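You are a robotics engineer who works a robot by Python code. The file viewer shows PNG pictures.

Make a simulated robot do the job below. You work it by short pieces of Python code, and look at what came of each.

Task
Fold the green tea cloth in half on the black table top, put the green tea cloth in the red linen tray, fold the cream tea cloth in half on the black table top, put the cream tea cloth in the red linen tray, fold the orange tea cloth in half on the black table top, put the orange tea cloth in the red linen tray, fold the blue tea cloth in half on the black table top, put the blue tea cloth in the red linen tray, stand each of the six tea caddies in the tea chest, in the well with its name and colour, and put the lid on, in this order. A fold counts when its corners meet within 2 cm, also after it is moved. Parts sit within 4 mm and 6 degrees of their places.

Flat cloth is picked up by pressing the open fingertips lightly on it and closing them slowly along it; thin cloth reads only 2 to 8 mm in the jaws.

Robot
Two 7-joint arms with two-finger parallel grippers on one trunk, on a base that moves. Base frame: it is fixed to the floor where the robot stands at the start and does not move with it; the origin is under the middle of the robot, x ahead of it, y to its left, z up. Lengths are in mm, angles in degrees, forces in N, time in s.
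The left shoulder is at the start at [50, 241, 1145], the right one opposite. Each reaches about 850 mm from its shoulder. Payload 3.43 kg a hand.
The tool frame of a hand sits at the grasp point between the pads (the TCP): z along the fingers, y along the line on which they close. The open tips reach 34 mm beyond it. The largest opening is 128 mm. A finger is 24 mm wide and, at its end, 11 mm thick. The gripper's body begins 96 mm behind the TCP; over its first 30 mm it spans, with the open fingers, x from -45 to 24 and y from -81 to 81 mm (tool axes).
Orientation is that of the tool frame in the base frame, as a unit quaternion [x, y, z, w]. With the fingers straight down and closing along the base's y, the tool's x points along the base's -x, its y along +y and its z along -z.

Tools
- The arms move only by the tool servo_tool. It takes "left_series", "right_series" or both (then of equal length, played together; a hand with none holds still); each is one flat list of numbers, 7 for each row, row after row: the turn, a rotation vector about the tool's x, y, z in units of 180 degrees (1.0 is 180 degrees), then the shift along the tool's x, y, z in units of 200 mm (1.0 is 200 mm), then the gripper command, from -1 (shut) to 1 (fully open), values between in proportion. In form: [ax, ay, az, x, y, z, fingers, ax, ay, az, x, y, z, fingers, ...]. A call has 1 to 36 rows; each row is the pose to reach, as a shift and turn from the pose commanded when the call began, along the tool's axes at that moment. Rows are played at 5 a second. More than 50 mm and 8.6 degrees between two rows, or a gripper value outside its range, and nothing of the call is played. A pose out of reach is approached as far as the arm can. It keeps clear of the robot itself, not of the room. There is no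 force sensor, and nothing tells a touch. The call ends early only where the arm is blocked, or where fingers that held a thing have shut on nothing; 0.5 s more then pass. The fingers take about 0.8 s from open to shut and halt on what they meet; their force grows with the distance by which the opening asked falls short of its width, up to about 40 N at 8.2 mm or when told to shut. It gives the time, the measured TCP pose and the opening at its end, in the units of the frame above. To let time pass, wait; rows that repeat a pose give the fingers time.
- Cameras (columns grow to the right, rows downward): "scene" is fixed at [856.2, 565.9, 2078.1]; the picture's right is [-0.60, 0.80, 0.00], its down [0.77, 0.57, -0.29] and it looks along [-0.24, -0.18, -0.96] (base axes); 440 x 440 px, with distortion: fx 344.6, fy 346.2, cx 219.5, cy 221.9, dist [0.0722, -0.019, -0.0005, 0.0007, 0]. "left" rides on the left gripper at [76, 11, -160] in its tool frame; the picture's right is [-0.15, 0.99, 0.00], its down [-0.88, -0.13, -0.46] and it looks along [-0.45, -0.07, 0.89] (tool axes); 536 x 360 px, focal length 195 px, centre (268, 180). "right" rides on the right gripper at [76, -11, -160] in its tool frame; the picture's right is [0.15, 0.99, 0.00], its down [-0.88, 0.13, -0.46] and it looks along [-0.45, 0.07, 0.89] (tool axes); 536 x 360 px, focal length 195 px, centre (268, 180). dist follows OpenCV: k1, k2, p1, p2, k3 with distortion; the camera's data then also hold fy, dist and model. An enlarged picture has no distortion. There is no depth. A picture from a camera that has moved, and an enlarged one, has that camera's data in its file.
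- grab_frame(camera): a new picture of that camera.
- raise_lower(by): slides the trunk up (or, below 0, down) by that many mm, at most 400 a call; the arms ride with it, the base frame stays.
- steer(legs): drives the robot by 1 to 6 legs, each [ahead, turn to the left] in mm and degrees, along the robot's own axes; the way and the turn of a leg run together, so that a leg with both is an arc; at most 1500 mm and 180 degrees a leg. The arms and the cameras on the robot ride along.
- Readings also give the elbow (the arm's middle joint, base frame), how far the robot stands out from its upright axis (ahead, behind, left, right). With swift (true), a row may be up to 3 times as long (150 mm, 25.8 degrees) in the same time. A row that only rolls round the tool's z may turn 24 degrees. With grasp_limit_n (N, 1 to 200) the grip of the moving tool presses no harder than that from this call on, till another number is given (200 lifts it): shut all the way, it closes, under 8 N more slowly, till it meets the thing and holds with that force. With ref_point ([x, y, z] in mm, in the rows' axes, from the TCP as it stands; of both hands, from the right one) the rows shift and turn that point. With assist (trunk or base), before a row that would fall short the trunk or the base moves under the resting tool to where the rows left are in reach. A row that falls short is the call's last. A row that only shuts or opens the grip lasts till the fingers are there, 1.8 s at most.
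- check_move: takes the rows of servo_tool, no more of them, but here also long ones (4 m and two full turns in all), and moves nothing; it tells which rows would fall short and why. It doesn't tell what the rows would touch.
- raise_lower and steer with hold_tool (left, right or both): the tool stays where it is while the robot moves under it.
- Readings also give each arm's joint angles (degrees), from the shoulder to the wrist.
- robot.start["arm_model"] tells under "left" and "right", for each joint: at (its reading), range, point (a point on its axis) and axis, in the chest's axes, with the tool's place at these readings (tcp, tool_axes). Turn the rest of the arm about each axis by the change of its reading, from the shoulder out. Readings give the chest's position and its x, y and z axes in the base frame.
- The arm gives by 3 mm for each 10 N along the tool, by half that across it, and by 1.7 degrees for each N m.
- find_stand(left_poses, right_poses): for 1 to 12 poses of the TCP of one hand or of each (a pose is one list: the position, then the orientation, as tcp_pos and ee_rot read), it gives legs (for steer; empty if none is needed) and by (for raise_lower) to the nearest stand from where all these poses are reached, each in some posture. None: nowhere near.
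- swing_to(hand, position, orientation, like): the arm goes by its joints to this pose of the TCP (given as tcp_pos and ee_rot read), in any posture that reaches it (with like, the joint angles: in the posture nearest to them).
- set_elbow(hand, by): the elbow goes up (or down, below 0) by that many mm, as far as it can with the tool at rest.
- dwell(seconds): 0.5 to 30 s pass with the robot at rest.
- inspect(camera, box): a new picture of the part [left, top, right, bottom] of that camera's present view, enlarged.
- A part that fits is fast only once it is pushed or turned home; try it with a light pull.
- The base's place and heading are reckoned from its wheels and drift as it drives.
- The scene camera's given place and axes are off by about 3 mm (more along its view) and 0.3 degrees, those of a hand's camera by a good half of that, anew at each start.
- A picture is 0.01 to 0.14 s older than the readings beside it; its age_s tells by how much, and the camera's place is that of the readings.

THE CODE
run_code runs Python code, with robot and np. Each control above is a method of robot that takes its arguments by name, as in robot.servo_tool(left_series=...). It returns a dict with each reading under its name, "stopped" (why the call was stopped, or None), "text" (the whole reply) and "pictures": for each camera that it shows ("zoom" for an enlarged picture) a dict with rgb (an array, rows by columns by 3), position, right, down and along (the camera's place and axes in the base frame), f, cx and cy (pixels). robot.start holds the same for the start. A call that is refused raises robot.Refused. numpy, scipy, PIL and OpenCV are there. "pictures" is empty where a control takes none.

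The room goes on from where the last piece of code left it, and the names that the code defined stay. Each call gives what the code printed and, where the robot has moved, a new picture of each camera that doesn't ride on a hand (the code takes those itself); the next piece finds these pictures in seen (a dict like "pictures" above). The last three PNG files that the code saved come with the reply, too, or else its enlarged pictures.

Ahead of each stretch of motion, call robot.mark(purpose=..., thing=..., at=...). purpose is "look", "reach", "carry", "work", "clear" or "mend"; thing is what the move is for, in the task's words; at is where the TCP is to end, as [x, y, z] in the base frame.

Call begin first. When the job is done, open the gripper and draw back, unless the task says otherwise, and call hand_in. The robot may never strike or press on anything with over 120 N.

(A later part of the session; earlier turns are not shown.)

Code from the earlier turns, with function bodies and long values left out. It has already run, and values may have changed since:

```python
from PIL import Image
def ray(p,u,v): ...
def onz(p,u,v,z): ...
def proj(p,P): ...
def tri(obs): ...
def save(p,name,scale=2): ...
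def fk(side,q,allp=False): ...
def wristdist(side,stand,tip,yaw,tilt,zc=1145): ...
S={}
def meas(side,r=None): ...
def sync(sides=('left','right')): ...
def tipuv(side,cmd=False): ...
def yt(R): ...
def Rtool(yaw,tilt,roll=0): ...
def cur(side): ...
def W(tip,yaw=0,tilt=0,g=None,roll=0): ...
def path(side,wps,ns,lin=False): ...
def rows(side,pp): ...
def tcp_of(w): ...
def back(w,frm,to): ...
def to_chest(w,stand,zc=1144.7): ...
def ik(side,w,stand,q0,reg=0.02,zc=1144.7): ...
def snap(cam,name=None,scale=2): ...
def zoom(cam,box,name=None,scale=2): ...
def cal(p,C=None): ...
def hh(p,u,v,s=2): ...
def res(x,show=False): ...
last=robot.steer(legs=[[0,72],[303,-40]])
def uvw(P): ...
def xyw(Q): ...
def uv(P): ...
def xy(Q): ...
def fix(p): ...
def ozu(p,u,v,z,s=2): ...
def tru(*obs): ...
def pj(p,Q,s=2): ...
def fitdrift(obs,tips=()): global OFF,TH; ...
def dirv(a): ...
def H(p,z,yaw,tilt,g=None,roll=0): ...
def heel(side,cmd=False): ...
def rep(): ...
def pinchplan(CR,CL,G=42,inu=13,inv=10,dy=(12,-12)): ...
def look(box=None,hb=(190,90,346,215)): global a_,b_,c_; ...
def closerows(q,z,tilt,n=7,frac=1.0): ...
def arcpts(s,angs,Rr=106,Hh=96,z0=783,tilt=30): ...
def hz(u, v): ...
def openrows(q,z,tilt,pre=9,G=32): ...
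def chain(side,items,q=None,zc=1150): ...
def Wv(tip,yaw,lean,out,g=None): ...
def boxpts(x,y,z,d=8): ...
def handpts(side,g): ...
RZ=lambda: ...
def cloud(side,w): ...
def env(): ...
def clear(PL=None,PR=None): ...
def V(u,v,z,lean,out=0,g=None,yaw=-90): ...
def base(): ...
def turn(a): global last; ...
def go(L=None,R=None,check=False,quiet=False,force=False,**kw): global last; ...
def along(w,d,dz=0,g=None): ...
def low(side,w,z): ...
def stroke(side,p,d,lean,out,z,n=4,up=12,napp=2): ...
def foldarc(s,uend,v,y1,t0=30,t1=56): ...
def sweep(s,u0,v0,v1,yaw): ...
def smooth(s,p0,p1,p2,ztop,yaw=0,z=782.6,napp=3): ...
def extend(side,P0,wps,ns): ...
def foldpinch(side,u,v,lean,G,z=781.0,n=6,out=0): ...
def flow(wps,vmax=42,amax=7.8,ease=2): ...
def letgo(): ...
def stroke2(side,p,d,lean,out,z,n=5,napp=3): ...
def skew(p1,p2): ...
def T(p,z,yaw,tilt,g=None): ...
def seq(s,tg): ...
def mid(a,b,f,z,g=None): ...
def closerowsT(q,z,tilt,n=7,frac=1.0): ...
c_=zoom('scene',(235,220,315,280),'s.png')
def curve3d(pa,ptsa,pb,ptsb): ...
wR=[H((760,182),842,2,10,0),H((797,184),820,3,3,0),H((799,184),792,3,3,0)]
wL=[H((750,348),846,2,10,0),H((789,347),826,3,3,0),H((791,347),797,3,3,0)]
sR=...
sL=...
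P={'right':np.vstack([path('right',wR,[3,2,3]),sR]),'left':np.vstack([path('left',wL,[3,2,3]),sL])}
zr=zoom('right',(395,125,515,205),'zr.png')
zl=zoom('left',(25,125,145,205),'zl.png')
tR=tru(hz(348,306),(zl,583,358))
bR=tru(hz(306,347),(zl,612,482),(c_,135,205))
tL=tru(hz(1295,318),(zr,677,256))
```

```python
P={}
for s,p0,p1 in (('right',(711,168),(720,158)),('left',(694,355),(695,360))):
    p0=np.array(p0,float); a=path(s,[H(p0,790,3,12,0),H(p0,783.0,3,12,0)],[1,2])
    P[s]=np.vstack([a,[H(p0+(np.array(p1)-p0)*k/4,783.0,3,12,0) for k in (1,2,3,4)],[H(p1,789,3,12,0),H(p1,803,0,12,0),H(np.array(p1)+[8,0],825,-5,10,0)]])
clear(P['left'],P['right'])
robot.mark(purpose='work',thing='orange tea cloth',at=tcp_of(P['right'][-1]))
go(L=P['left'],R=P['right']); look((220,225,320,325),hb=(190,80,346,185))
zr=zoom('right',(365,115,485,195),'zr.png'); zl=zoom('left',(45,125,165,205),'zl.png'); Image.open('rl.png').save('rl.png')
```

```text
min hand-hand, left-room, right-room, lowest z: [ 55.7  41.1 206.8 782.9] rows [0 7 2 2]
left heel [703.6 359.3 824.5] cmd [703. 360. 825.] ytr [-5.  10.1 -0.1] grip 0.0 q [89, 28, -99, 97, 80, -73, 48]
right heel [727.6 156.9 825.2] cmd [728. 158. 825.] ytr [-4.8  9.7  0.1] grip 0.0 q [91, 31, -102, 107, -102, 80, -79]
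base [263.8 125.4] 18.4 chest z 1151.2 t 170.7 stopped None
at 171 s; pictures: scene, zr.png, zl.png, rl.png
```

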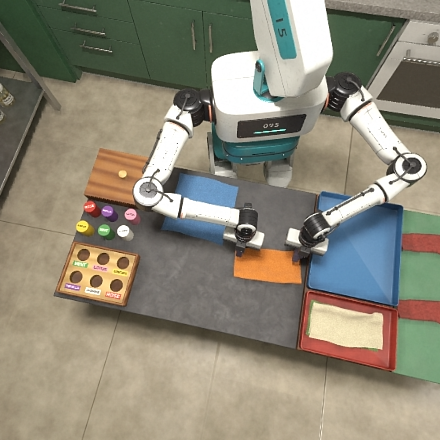

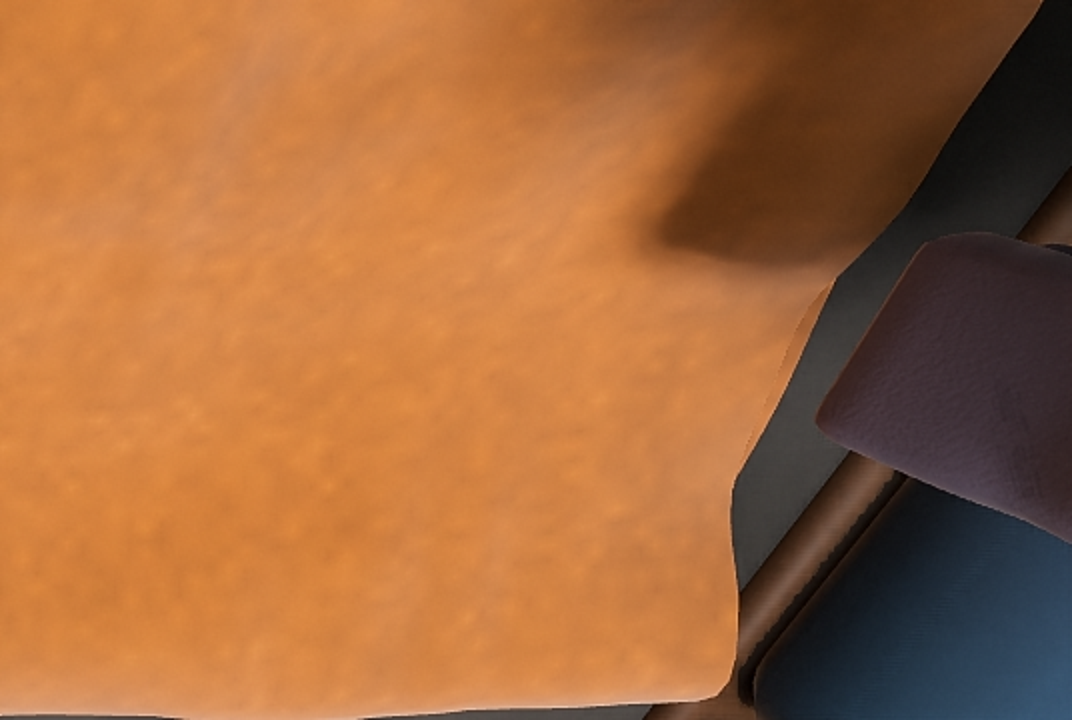

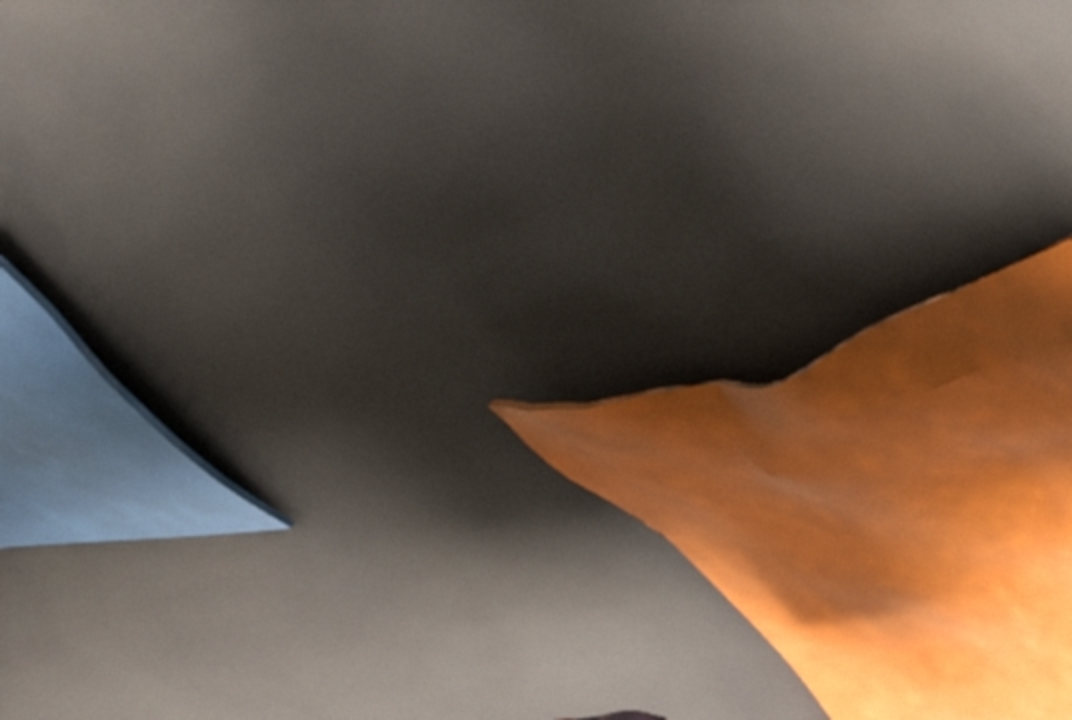

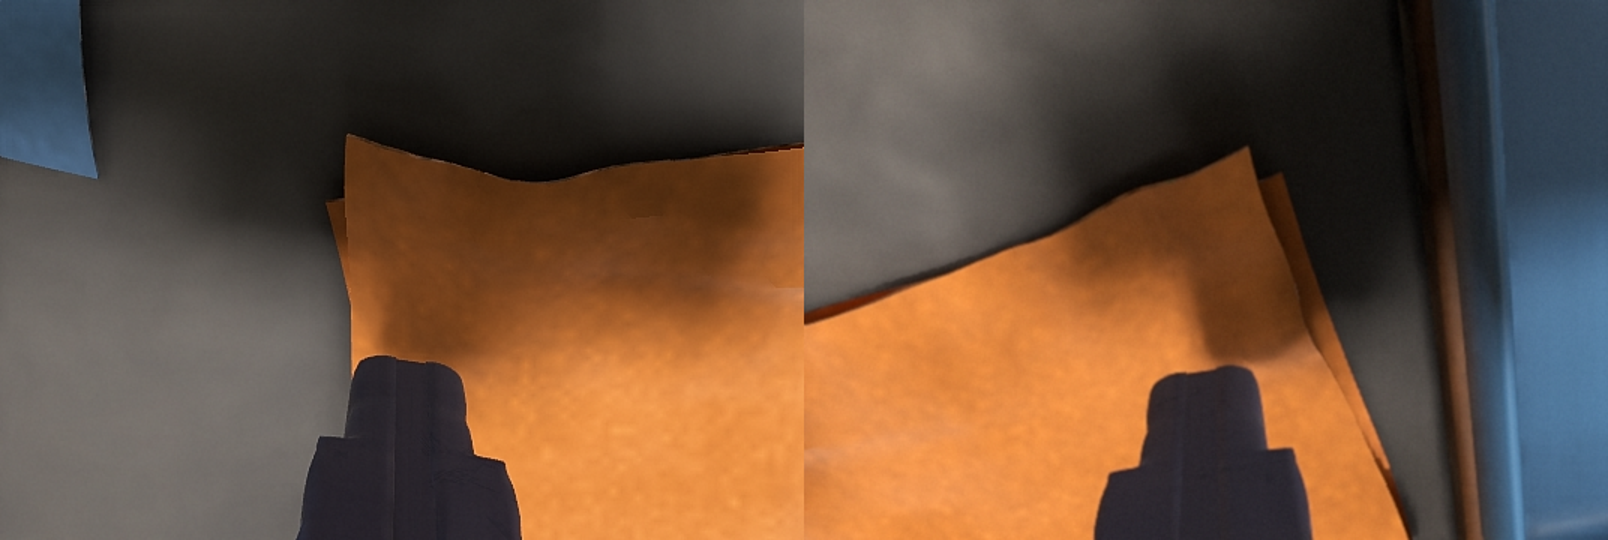

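```python
tR=tru(hz(348,134),(zl,490,404)); print('top R',tR); print('bot R',[ozu(*hz(326,202),z) for z in (784,787,791)])
print('top L',[ozu(*hz(1249,146),z) for z in (786,792,798)],'bot L',ozu(*hz(1282,173),785))
zr=zoom('right',(395,70,515,150),'zr.png'); c_=zoom('scene',(225,235,310,295),'s.png')
```

```text
top R (array([694.8, 141.5, 789.1]), [0.31953985122317174, 0.31953985122316964])
bot R [array([711.1, 136.7, 784. ]), array([710. , 136.9, 787. ]), array([708.6, 137.2, 791. ])]
top L [array([674.7, 378.4, 786. ]), array([672.8, 378.5, 792. ]), array([670.9, 378.5, 798. ])] bot L [682.3 384.2 785. ]
at 171 s; pictures: zr.png, s.png
```

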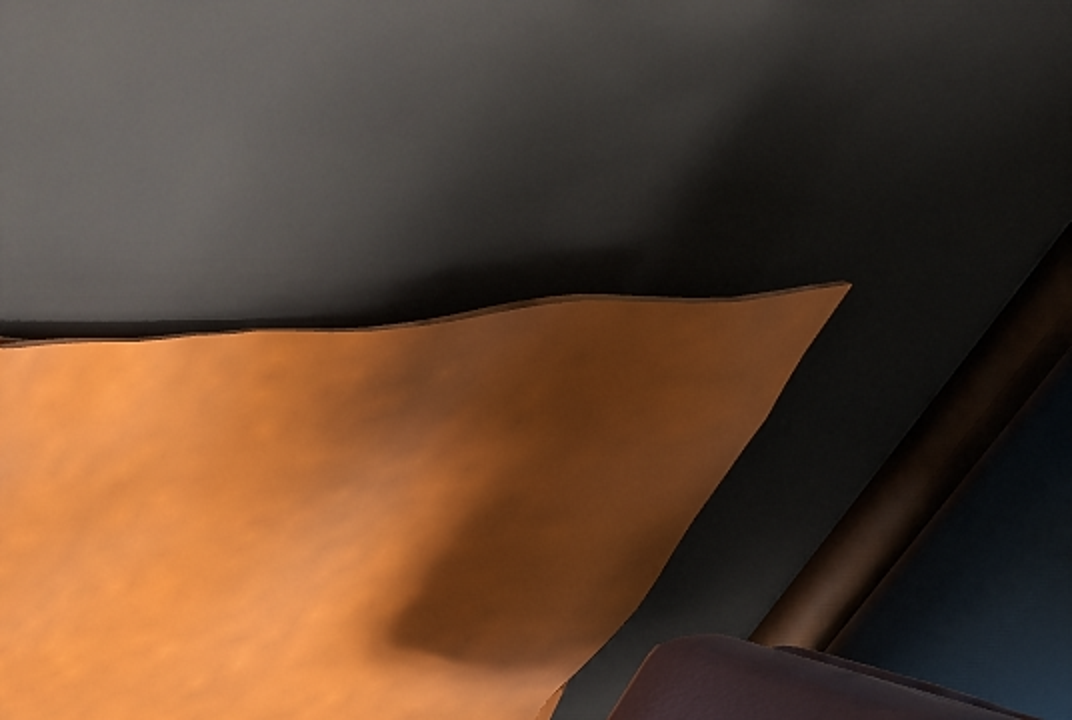

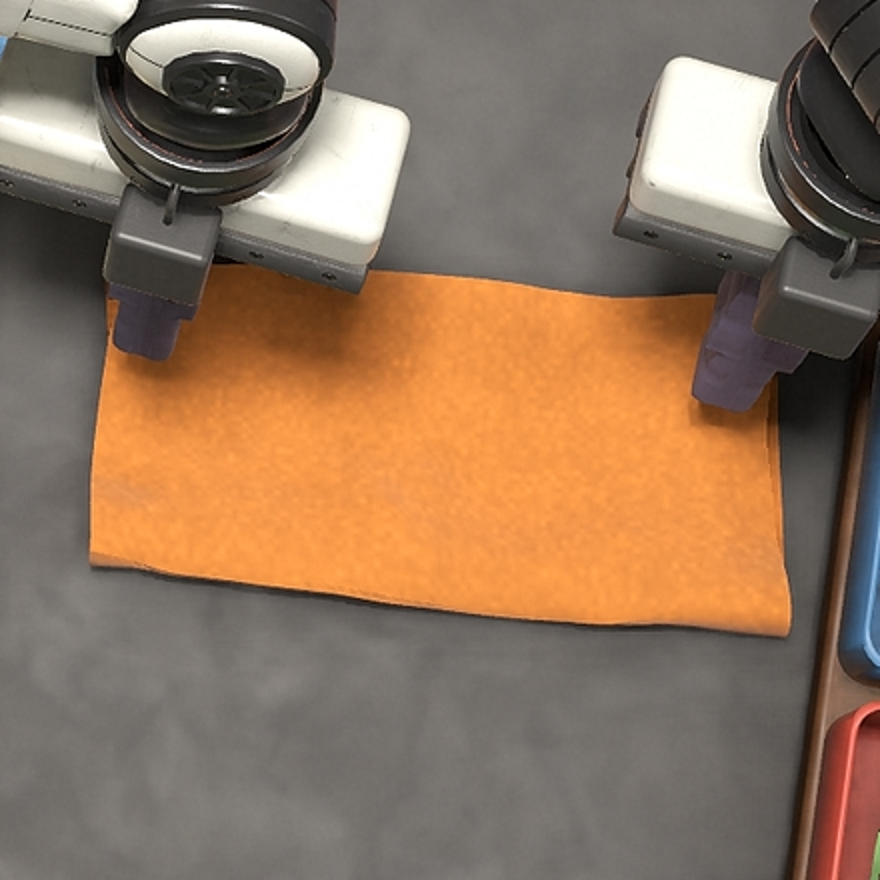

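```python
print('top L',tru(hz(1249,146),(zr,850,286)))
for p in [(92,566),(210,581),(400,606),(600,625),(680,626),(788,635)]: print('fold',p,ozu(c_,*p,790))
def foldpinch2(side,f,ang,lean,G=40,z=781.0,n=6,out=0):
    """f: point on the fold; ang: turn of the cloth"""
    e=dirv(ang); c=np.array(f,float)+e*(5-G/2-1)
    def w(p,z,g): return low(side,V(p[0],p[1],800,lean,out,g,yaw=-90+ang),z)
    gs=np.r_[np.linspace(G,0,n+1)[1:],0]; gl=np.r_[G,np.maximum(gs[:-1],5)]
    return w(c,815,G),w(c,797,G),w(c,z,G),np.array([w(c-e*(G-l)/2,z,g) for g,l in zip(gs,gl)])
FP={'right':foldpinch2('right',(813,196),4,25),'left':foldpinch2('left',(799,357),6,4)}
for s in S: print(s,FP[s][2])
cL,cR=cur('left'),cur('right')
P=flow({'left':[mid(cL,FP['left'][0],.5,838,30),FP['left'][0]],'right':[mid(cR,FP['right'][0],.5,838,30),FP['right'][0]]},amax=8.3)
print(len(P['left'])); clear(P['left'],P['right']); go(L=P['left'],R=P['right'],check=True)
clear(FP['left'][3],FP['right'][3])
```

```text
top L (array([672.9, 378.5, 792.5]), [0.2342703591044349, 0.23427035910466382])
fold (92, 566) [818.4 153.5 790. ]
fold (210, 581) [815.2 196.  790. ]
fold (400, 606) [810.3 264.1 790. ]
fold (600, 625) [802.5 335.  790. ]
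fold (680, 626) [797.1 363.  790. ]
fold (788, 635) [792.6 401.1 790. ]
left [783.1 355.3 781.8 -84.   -4.   -0.   40. ]
right [797.  194.9 786.1 -86.  -25.   -0.   40. ]
13
min hand-hand, left-room, right-room, lowest z: [ 60.4  38.4 211.4 815. ] rows [ 1  5 10 12]
left 13 rows, max step [8.2 7. ]
right 13 rows, max step [8.1 7.7]
every row is in reach
min hand-hand, left-room, right-room, lowest z: [ 90.3  48.4 212.3 781. ] rows [6 0 0 0]
at 171 s; pictures: scene
```

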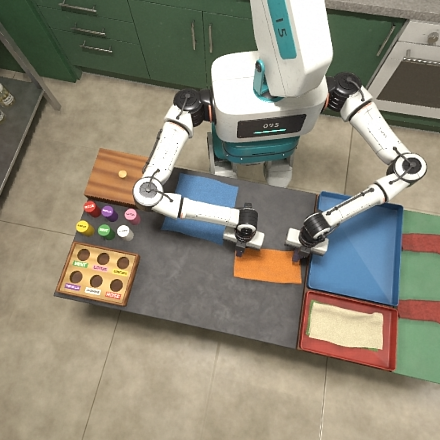

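```python
FP={'right':foldpinch2('right',(815,200),4,25),'left':foldpinch2('left',(798.5,357),6,4)}
P=flow({'left':[mid(cL,FP['left'][0],.5,838,30),FP['left'][0]],'right':[mid(cR,FP['right'][0],.5,838,30),FP['right'][0]]},amax=8.3)
for s in S:
    a0,a1,a2,c=FP[s]; e=c[-1]
    P[s]=np.vstack([P[s],[a1],[a1+(a2-a1)*k for k in (.5,.85,1)],c,[e]])
    P[s]=extend(s,P[s],[e+[0,0,12,0,0,0,0],e+[-4,0,70,0,0,0,0],e+[0,8,140,0,0,0,0]],[2,3,3])
print(len(P['left'])); clear(P['left'],P['right'])
robot.mark(purpose='reach',thing='orange tea cloth',at=tcp_of(FP['right'][3][-1]))
go(L=P['left'],R=P['right']); look((220,225,320,325),hb=(130,20,406,205))
```

```text
33
min hand-hand, left-room, right-room, lowest z: [ 60.   38.4 207.9 781. ] rows [ 1  5 10 16]
left heel [764.8 372.6 923. ] cmd [764.  372.9 922.6] ytr [-84.  -4.   0.] grip 2.4 q [98, 11, -96, 67, 96, -92, -48]
right heel [781.1 215.6 931.3] cmd [780.9 216.1 930.9] ytr [-86.2 -25.2  -0.4] grip 2.0 q [90, 41, -86, 95, -80, 70, -23]
base [263.8 125.4] 18.4 chest z 1152.6 t 182.8 stopped None
at 183 s; pictures: scene, rl.png, s.png
```

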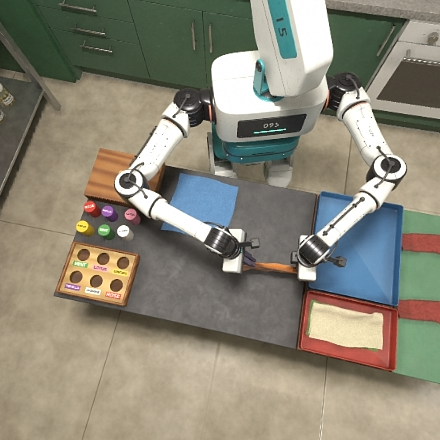

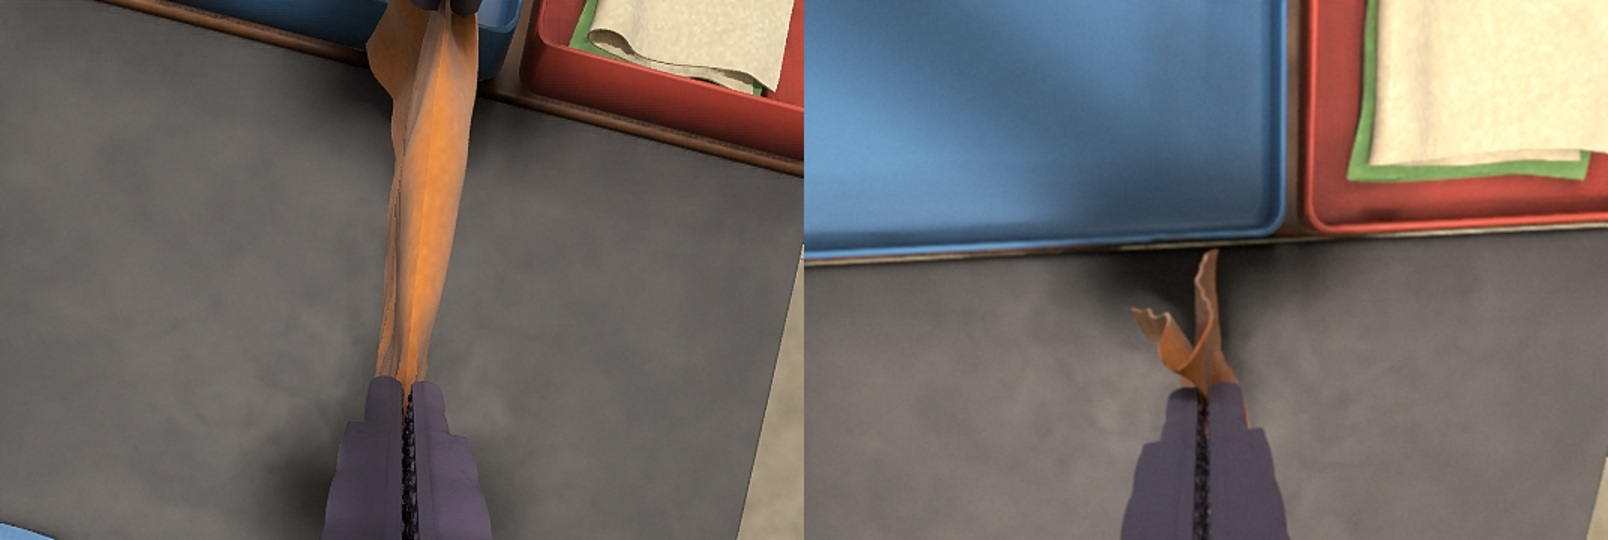

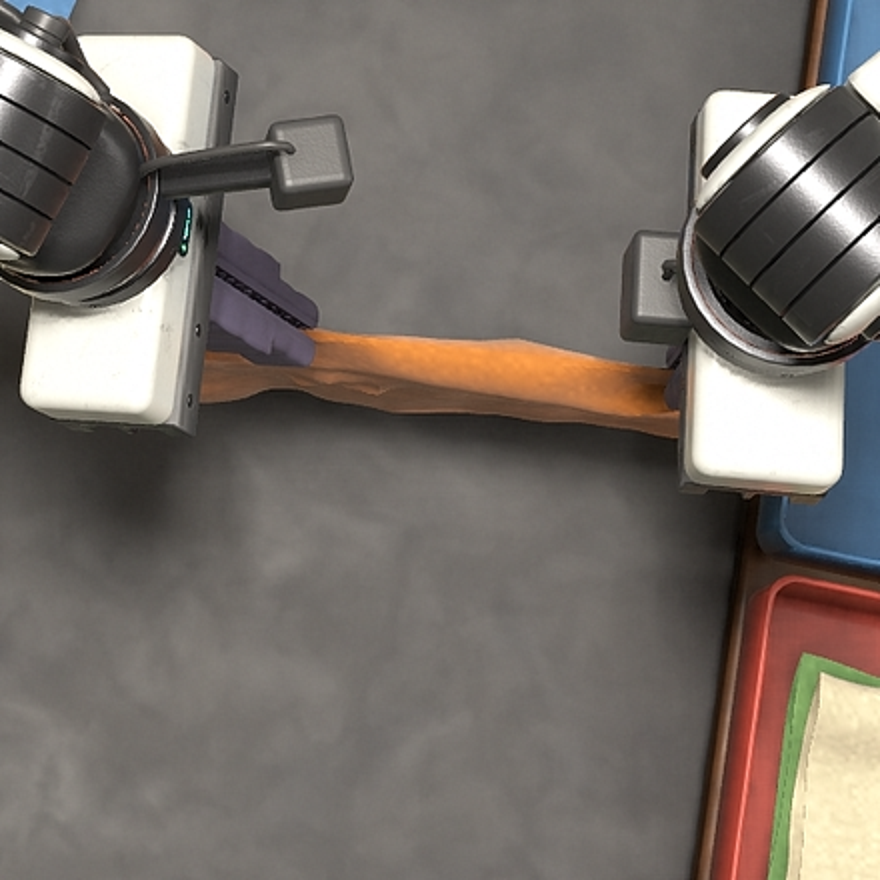

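```python
fr=zoom('right',(170,0,370,134),'fr.png'); fl=zoom('left',(200,90,330,177),'fl.png'); zs=zoom('scene',(230,245,320,290),'zs.png')
print(uv(fr['position']),uv(fl['position']))
```

```text
[ 772.1  190.8 1133. ] [ 769.8  425.3 1119.3]
at 185 s; pictures: fr.png, fl.png, zs.png
```

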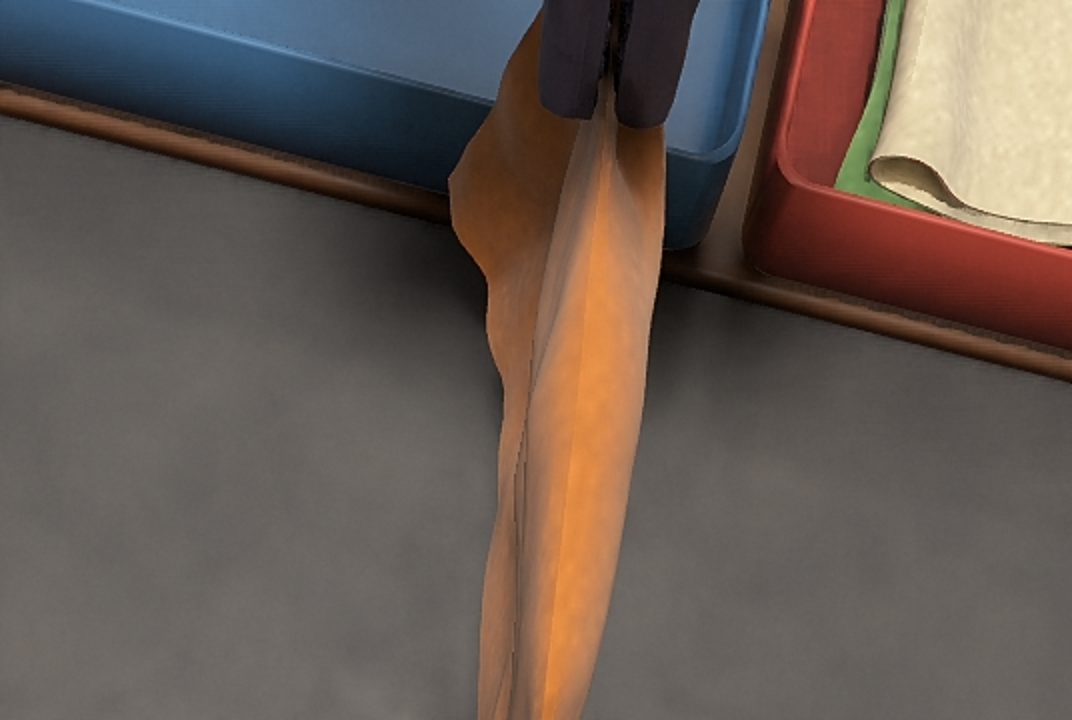

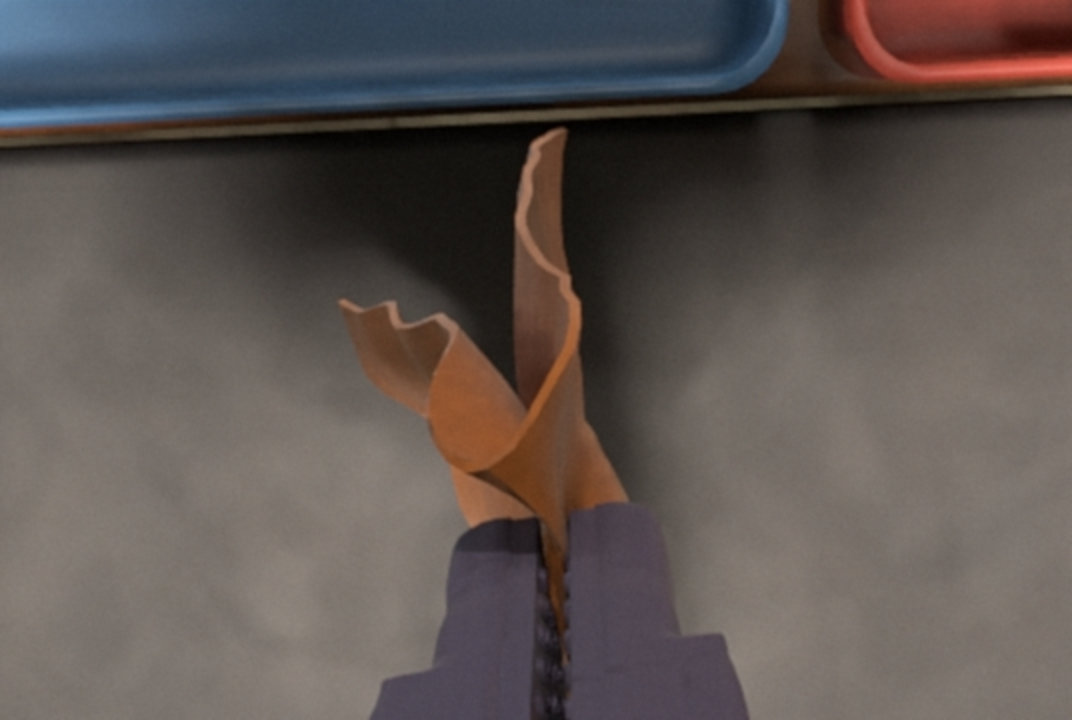

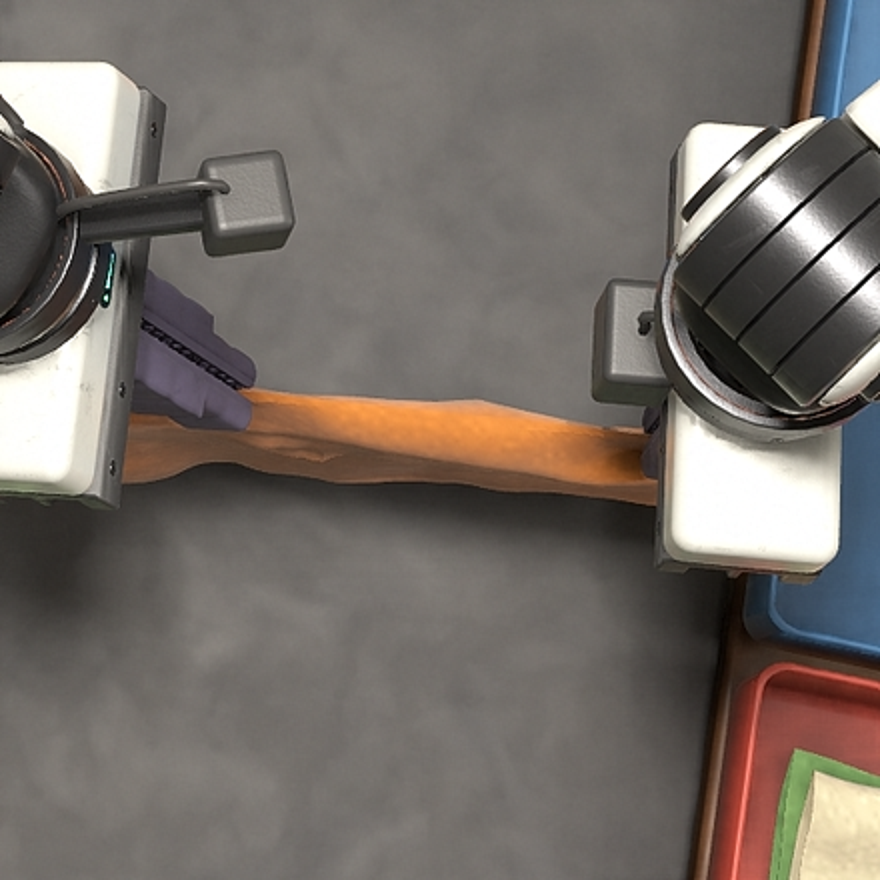

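```python
print('T left corner',tru((fr,450,180),(fl,342,301)))
print('B left corner',[ozu(fl,565,130,z) for z in (810,820,830)])
print(cur('left'),cur('right'))
qn={s:np.array(last[s+'_joint angles']) for s in S}
for name,w in [('a',V(990,486,905,36,58)),('b',V(1000,486,900,38,62)),('c',V(1010,486,900,40,65))]: chain('right',[('m',V(890,478,950,27,40),base()),(name,w,base())])
for name,w in [('a',V(992,645,905,11,58)),('b',V(1000,645,900,12,62)),('c',V(1010,645,900,13,65))]: chain('left',[('m',V(895,642,950,7,40),base()),(name,w,base())])
```

```text
T left corner (array([728.4, 388.5, 837.8]), [0.1318107471685118, 0.13181074716848182])
B left corner [array([767.1, 412.7, 810. ]), array([767.2, 413.2, 820. ]), array([767.3, 413.6, 830. ])]
[765.2 361.5 921.8 -84.   -4.   -0.    0. ] [781.6 205.7 926.1 -86.  -25.   -0.    0. ]
right m [94, -8, -99, 53, -118, 52, -7] err 0.0 wrist 564
right a [81, -13, -107, 28, -136, 21, -8] err 0.0 wrist 601
right m [94, -8, -99, 53, -118, 52, -7] err 0.0 wrist 564
right b [78, -14, -106, 23, -146, 15, -4] err 0.0 wrist 606
right m [94, -8, -99, 53, -118, 52, -7] err 0.0 wrist 564
right c [76, -19, -109, 10, -136, 6, -14] err 0.1 wrist 611
left m [93, 38, -95, 62, 80, -50, -77] err 0.0 wrist 543
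left a [82, 24, -95, 41, 66, -22, -67] err 0.0 wrist 586
left m [93, 38, -95, 62, 80, -50, -77] err 0.0 wrist 543
left b [78, 23, -91, 39, 54, -19, -59] err 0.0 wrist 588
left m [93, 38, -95, 62, 80, -50, -77] err 0.0 wrist 543
left c [75, 21, -86, 35, 45, -16, -55] err 0.0 wrist 593
at 185 s; pictures: none, as the robot has not moved
```

```python
cL,cR=cur('left'),cur('right'); vR,vL=492,648.5
P=flow({'right':[V(815,270,942,25,10,0,yaw=-87),V(885,420,946,26,35,0),V(950,vR-5,935,31,51,0),V(985,vR,906,36,59,0)],
        'left':[V(805,426,943,4,10,0,yaw=-86),V(885,576.5,947,6,35,0),V(952,vL-5,937,9,51,0),V(988,vL,908,11,59,0)]},vmax=36)
print(len(P['left'])); clear(P['left'],P['right']); print('sep',np.linalg.norm(P['left'][:,:3]-P['right'][:,:3],axis=1).round(1))
robot.mark(purpose='carry',thing='orange tea cloth',at=tcp_of(P['right'][-1]))
go(L=P['left'],R=P['right']); look((295,290,405,390),hb=(130,20,406,205))
```

```text
13
min hand-hand, left-room, right-room, lowest z: [ 81.7  79.5  79.3 898.7] rows [ 6 12 12 12]
sep [156.7 156.5 156.4 156.3 156.3 156.4 156.5 156.5 156.5 156.5 156.5 156.5
 156.5]
left heel [986.  659.3 911.5] cmd [986.1 659.8 911.3] ytr [-80.4  -5.7  59.4] grip 2.4 q [80, 27, -92, 45, 60, -23, -63]
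right heel [979.2 500.4 916.8] cmd [979.2 501.3 916.2] ytr [-58.1 -17.9  63.9] grip 2.0 q [81, -13, -105, 30, -142, 22, -5]
base [263.8 125.4] 18.4 chest z 1151.9 t 188.4 stopped None
at 189 s; pictures: scene, rl.png, s.png
```

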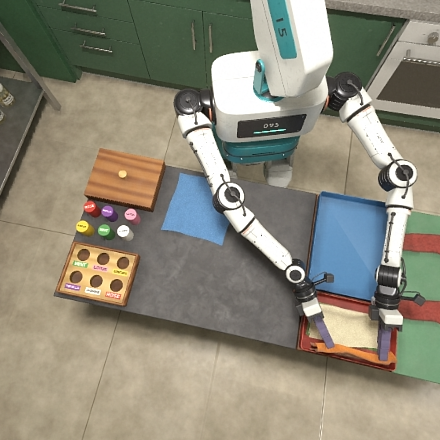

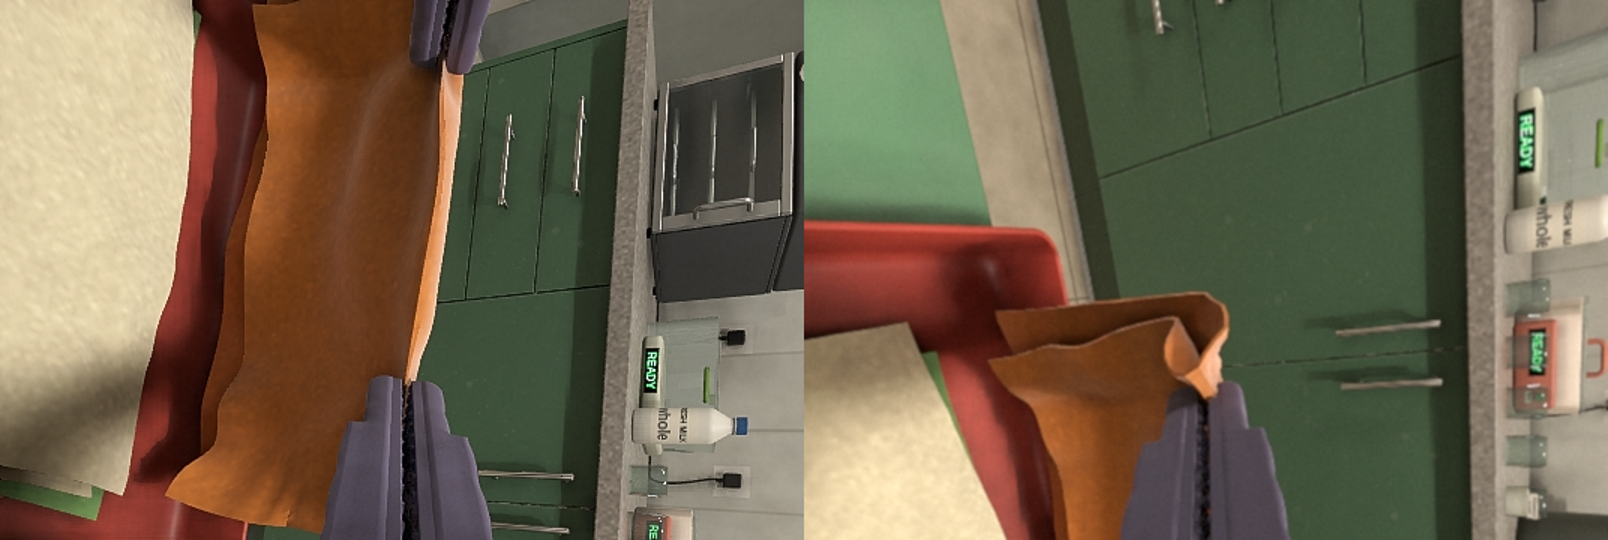

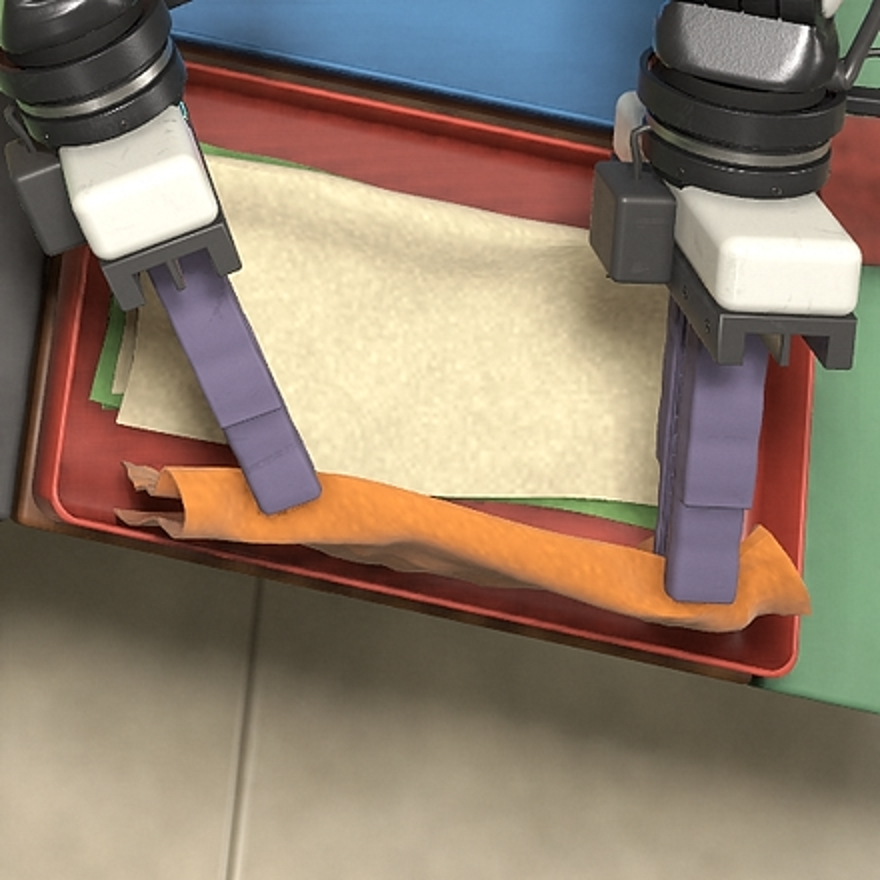

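```python
print('T R',tru(hz(165,492),(c_,122,462)))
print('B R',[ozu(c_,115,514,z) for z in (800,815,830)])
zr=zoom('right',(170,0,330,107),'fr.png')
print('T L',[ozu(*hz(990,362),z) for z in (805,815,825)]); print('B L',[ozu(*hz(997,311),z) for z in (805,815,825)])
print(uv(a_['position']),uv(b_['position']))
```

```text
T R (array([984.9, 453.1, 801.8]), [1.0916118573490037, 1.0916118573490012])
B R [array([1006.1,  452.2,  800. ]), array([1006.2,  448.6,  815. ]), array([1006.4,  445.1,  830. ])]
T L [array([979.5, 675.4, 805. ]), array([972.1, 675.8, 815. ]), array([964.8, 676.3, 825. ])]
B L [array([989.5, 696.4, 805. ]), array([981.7, 695.9, 815. ]), array([973.9, 695.5, 825. ])]
[ 818.2  685.8 1025.1] [ 808.   438.4 1008.1]
at 189 s; pictures: fr.png
```

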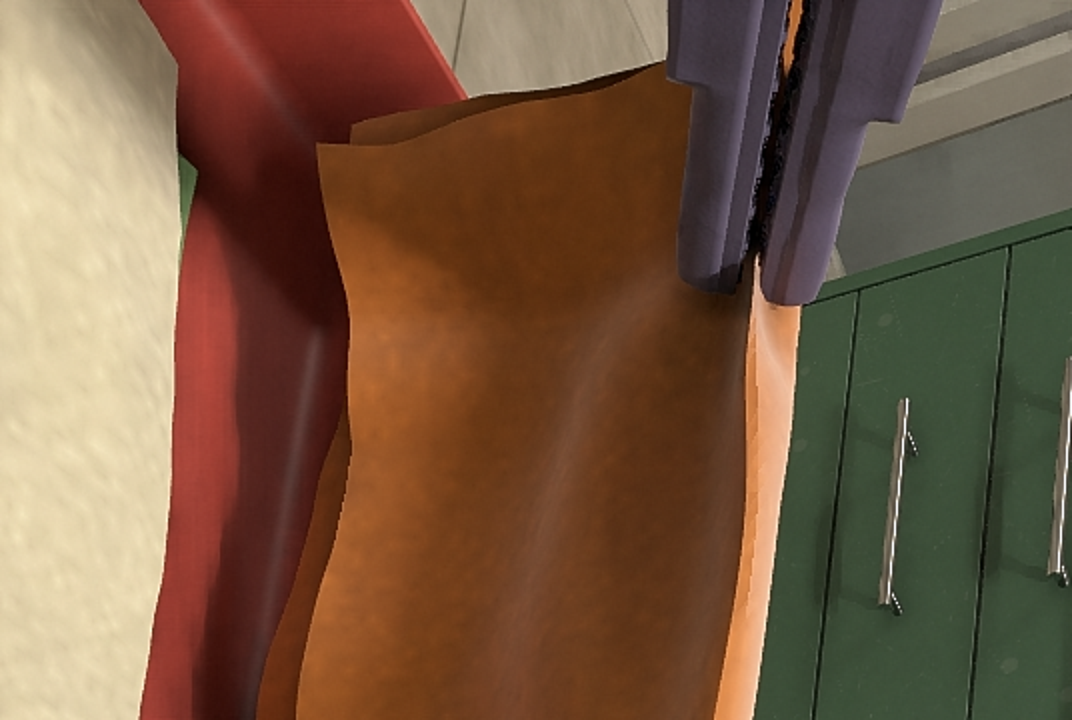

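```python
print('T L',tru(hz(990,362),(zr,317,144))); print('B L',tru(hz(997,311),(zr,351,125)))
for p in [(200,440),(212,370),(228,250),(262,130)]: print('B edge',[ozu(*hz(*p),z) for z in (800,815)])
for p in [(220,410),(243,300),(250,200),(265,100)]: print('T edge',[ozu(*hz(*p),z) for z in (810,825)])
for p in [(300,545),(340,556),(420,572),(520,585)]: print('scene edge',[ozu(c_,*p,z) for z in (800,815)])
```

```text
T L (array([965.1, 676.3, 824.4]), [0.14056804710549006, 0.14056804710559623])
B L (array([977.5, 695.8, 819.5]), [0.5695965331516291, 0.5695965331515987])
B edge [array([1001.3,  481.6,  800. ]), array([987.4, 478.5, 815. ])]
B edge [array([1001.1,  516.4,  800. ]), array([987.2, 510.8, 815. ])]
B edge [array([997.7, 577.6, 800. ]), array([984.1, 567.6, 815. ])]
B edge [array([1006. ,  651.3,  800. ]), array([991.8, 635.9, 815. ])]
T edge [array([1000.8,  496.1,  810. ]), array([986.3, 491.7, 825. ])]
T edge [array([1003.3,  552.7,  810. ]), array([988.6, 544. , 825. ])]
T edge [array([996.7, 602.3, 810. ]), array([982.5, 589.9, 825. ])]
T edge [array([995., 657., 810.]), array([980.9, 640.4, 825. ])]
scene edge [array([1002.5,  530.6,  800. ]), array([1002.7,  526.1,  815. ])]
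scene edge [array([1003.5,  547.6,  800. ]), array([1003.6,  542.9,  815. ])]
scene edge [array([1003. ,  581.4,  800. ]), array([1003.1,  576.3,  815. ])]
scene edge [array([999.5, 623.1, 800. ]), array([999.7, 617.6, 815. ])]
at 189 s; pictures: none, as the robot has not moved
```

```python
wR=[V(983,vR,880,36,59,0),V(968,vR,868,35,57,0),V(942,vR,860,33,53,0),V(915,vR,848,30,48,0),V(890,vR,834,28,43,0),V(868,vR,815,27,38,0)]
wL=[V(987,vL,874,11,59,0),V(970,vL,864,9,56,0),V(944,vL,858,7,53,0),V(916,vL,849,5,48,0),V(890,vL,837,4,43,0),V(868,vL,818,4,38,0)]
P=flow({'right':wR,'left':wL},vmax=20,amax=5)
print(len(P['left'])); clear(P['left'],P['right'])
robot.mark(purpose='carry',thing='orange tea cloth',at=tcp_of(P['right'][-1]))
go(L=P['left'],R=P['right']); look((295,280,405,380),hb=(150,60,386,250))
```

```text
10
min hand-hand, left-room, right-room, lowest z: [ 91.1  19.   19.7 808.5] rows [1 9 9 9]
left heel [867.5 659.8 819.6] cmd [867.5 660.  819.4] ytr [-87.5  -3.1  38.1] grip 2.4 q [80, 41, -96, 61, 80, -38, -80]
right heel [865.6 501.1 824.8] cmd [864.8 502.2 824.3] ytr [-72.5 -20.8  41.2] grip 2.0 q [77, -14, -100, 43, -131, 44, -3]
base [263.8 125.4] 18.4 chest z 1151.9 t 191.3 stopped None
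at 191 s; pictures: scene, rl.png, s.png
```

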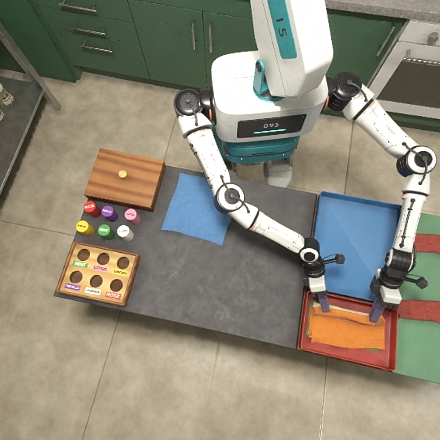

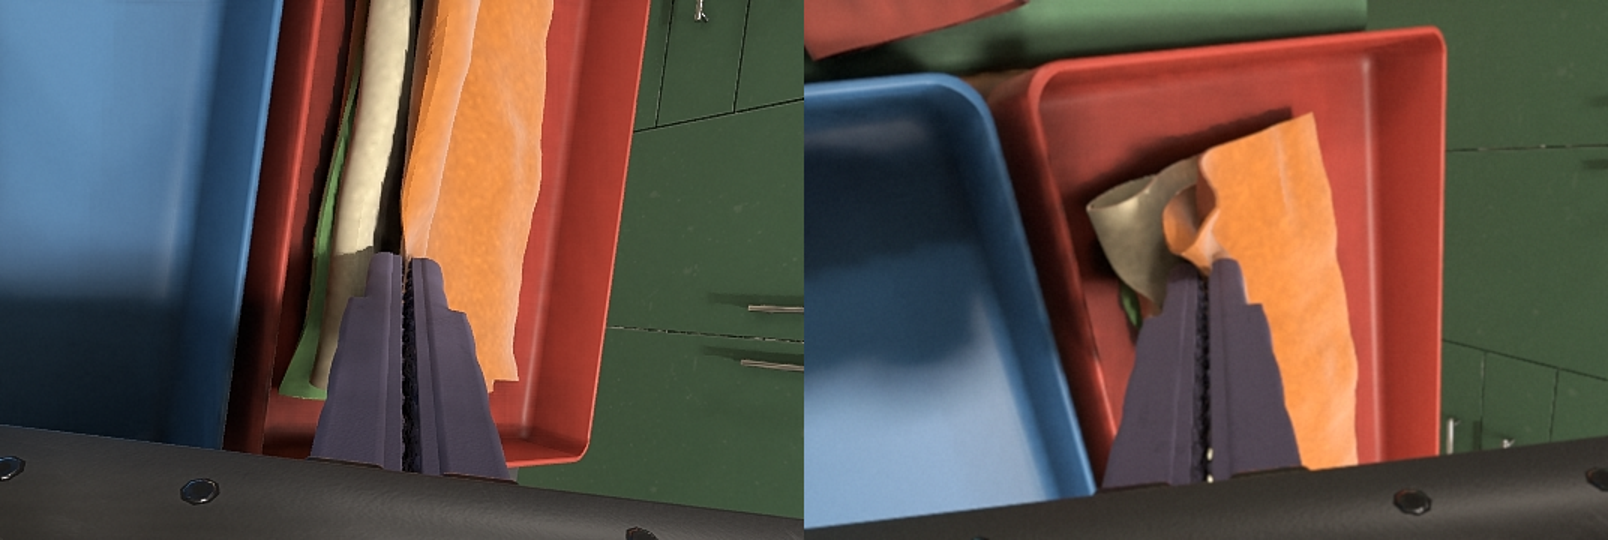

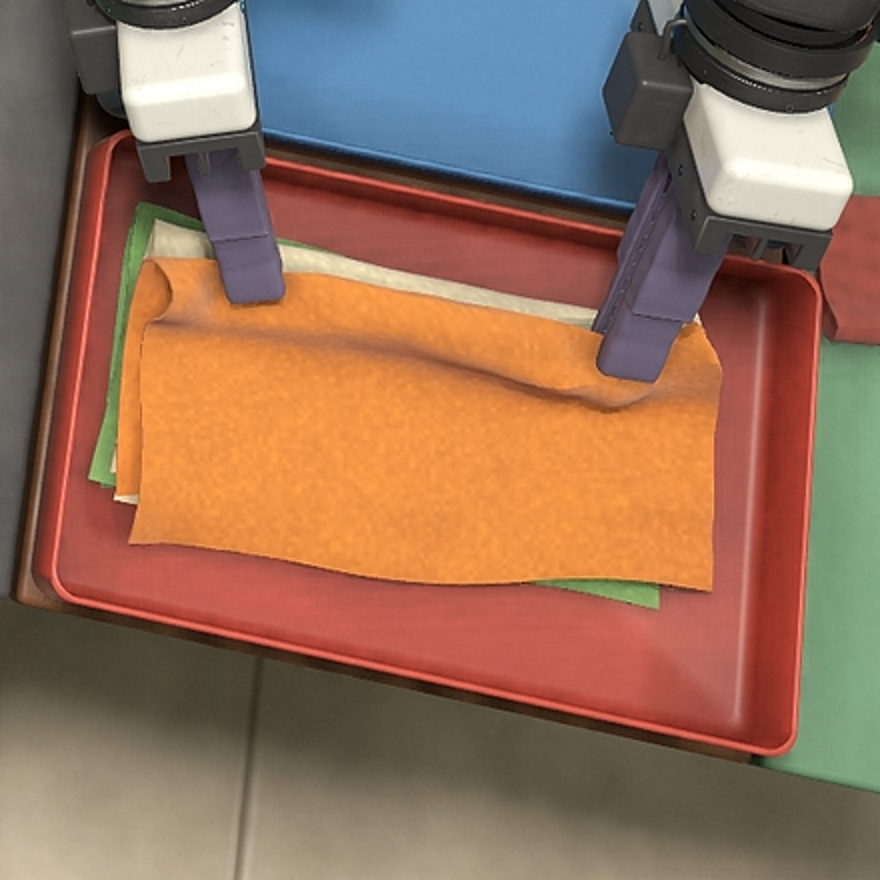

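```python
zs2=zoom('scene',(300,302,336,354),'zs2.png'); zs=zoom('scene',(362,308,402,360),'zs.png'); zl=zoom('left',(222,84,322,164),'zl.png')
for p in [(130,544),(116,495),(712,590)]: print(p,[ozu(c_,*p,z) for z in (790,798)])
print('top R',tru(hz(518,380),(c_,130,544)),'bot R',tru(hz(492,392),(c_,116,495)),'top L',tru(hz(1312,113),(c_,712,590)))
```

```text
(130, 544) [array([985. , 458.6, 790. ]), array([985.2, 456.7, 798. ])]
(116, 495) [array([966.2, 450.1, 790. ]), array([966.5, 448.3, 798. ])]
(712, 590) [array([953., 705., 790.]), array([953.4, 701.5, 798. ])]
top R (array([985.1, 457.5, 794.8]), [0.076880108907776, 0.07688010890790735]) bot R (array([966.3, 449.7, 792.9]), [0.24223433344620315, 0.2422343334462919]) top L (array([953.2, 701.2, 797.8]), [0.41370547292686954, 0.4137054729268016])
at 191 s; pictures: zs2.png, zs.png, zl.png
```

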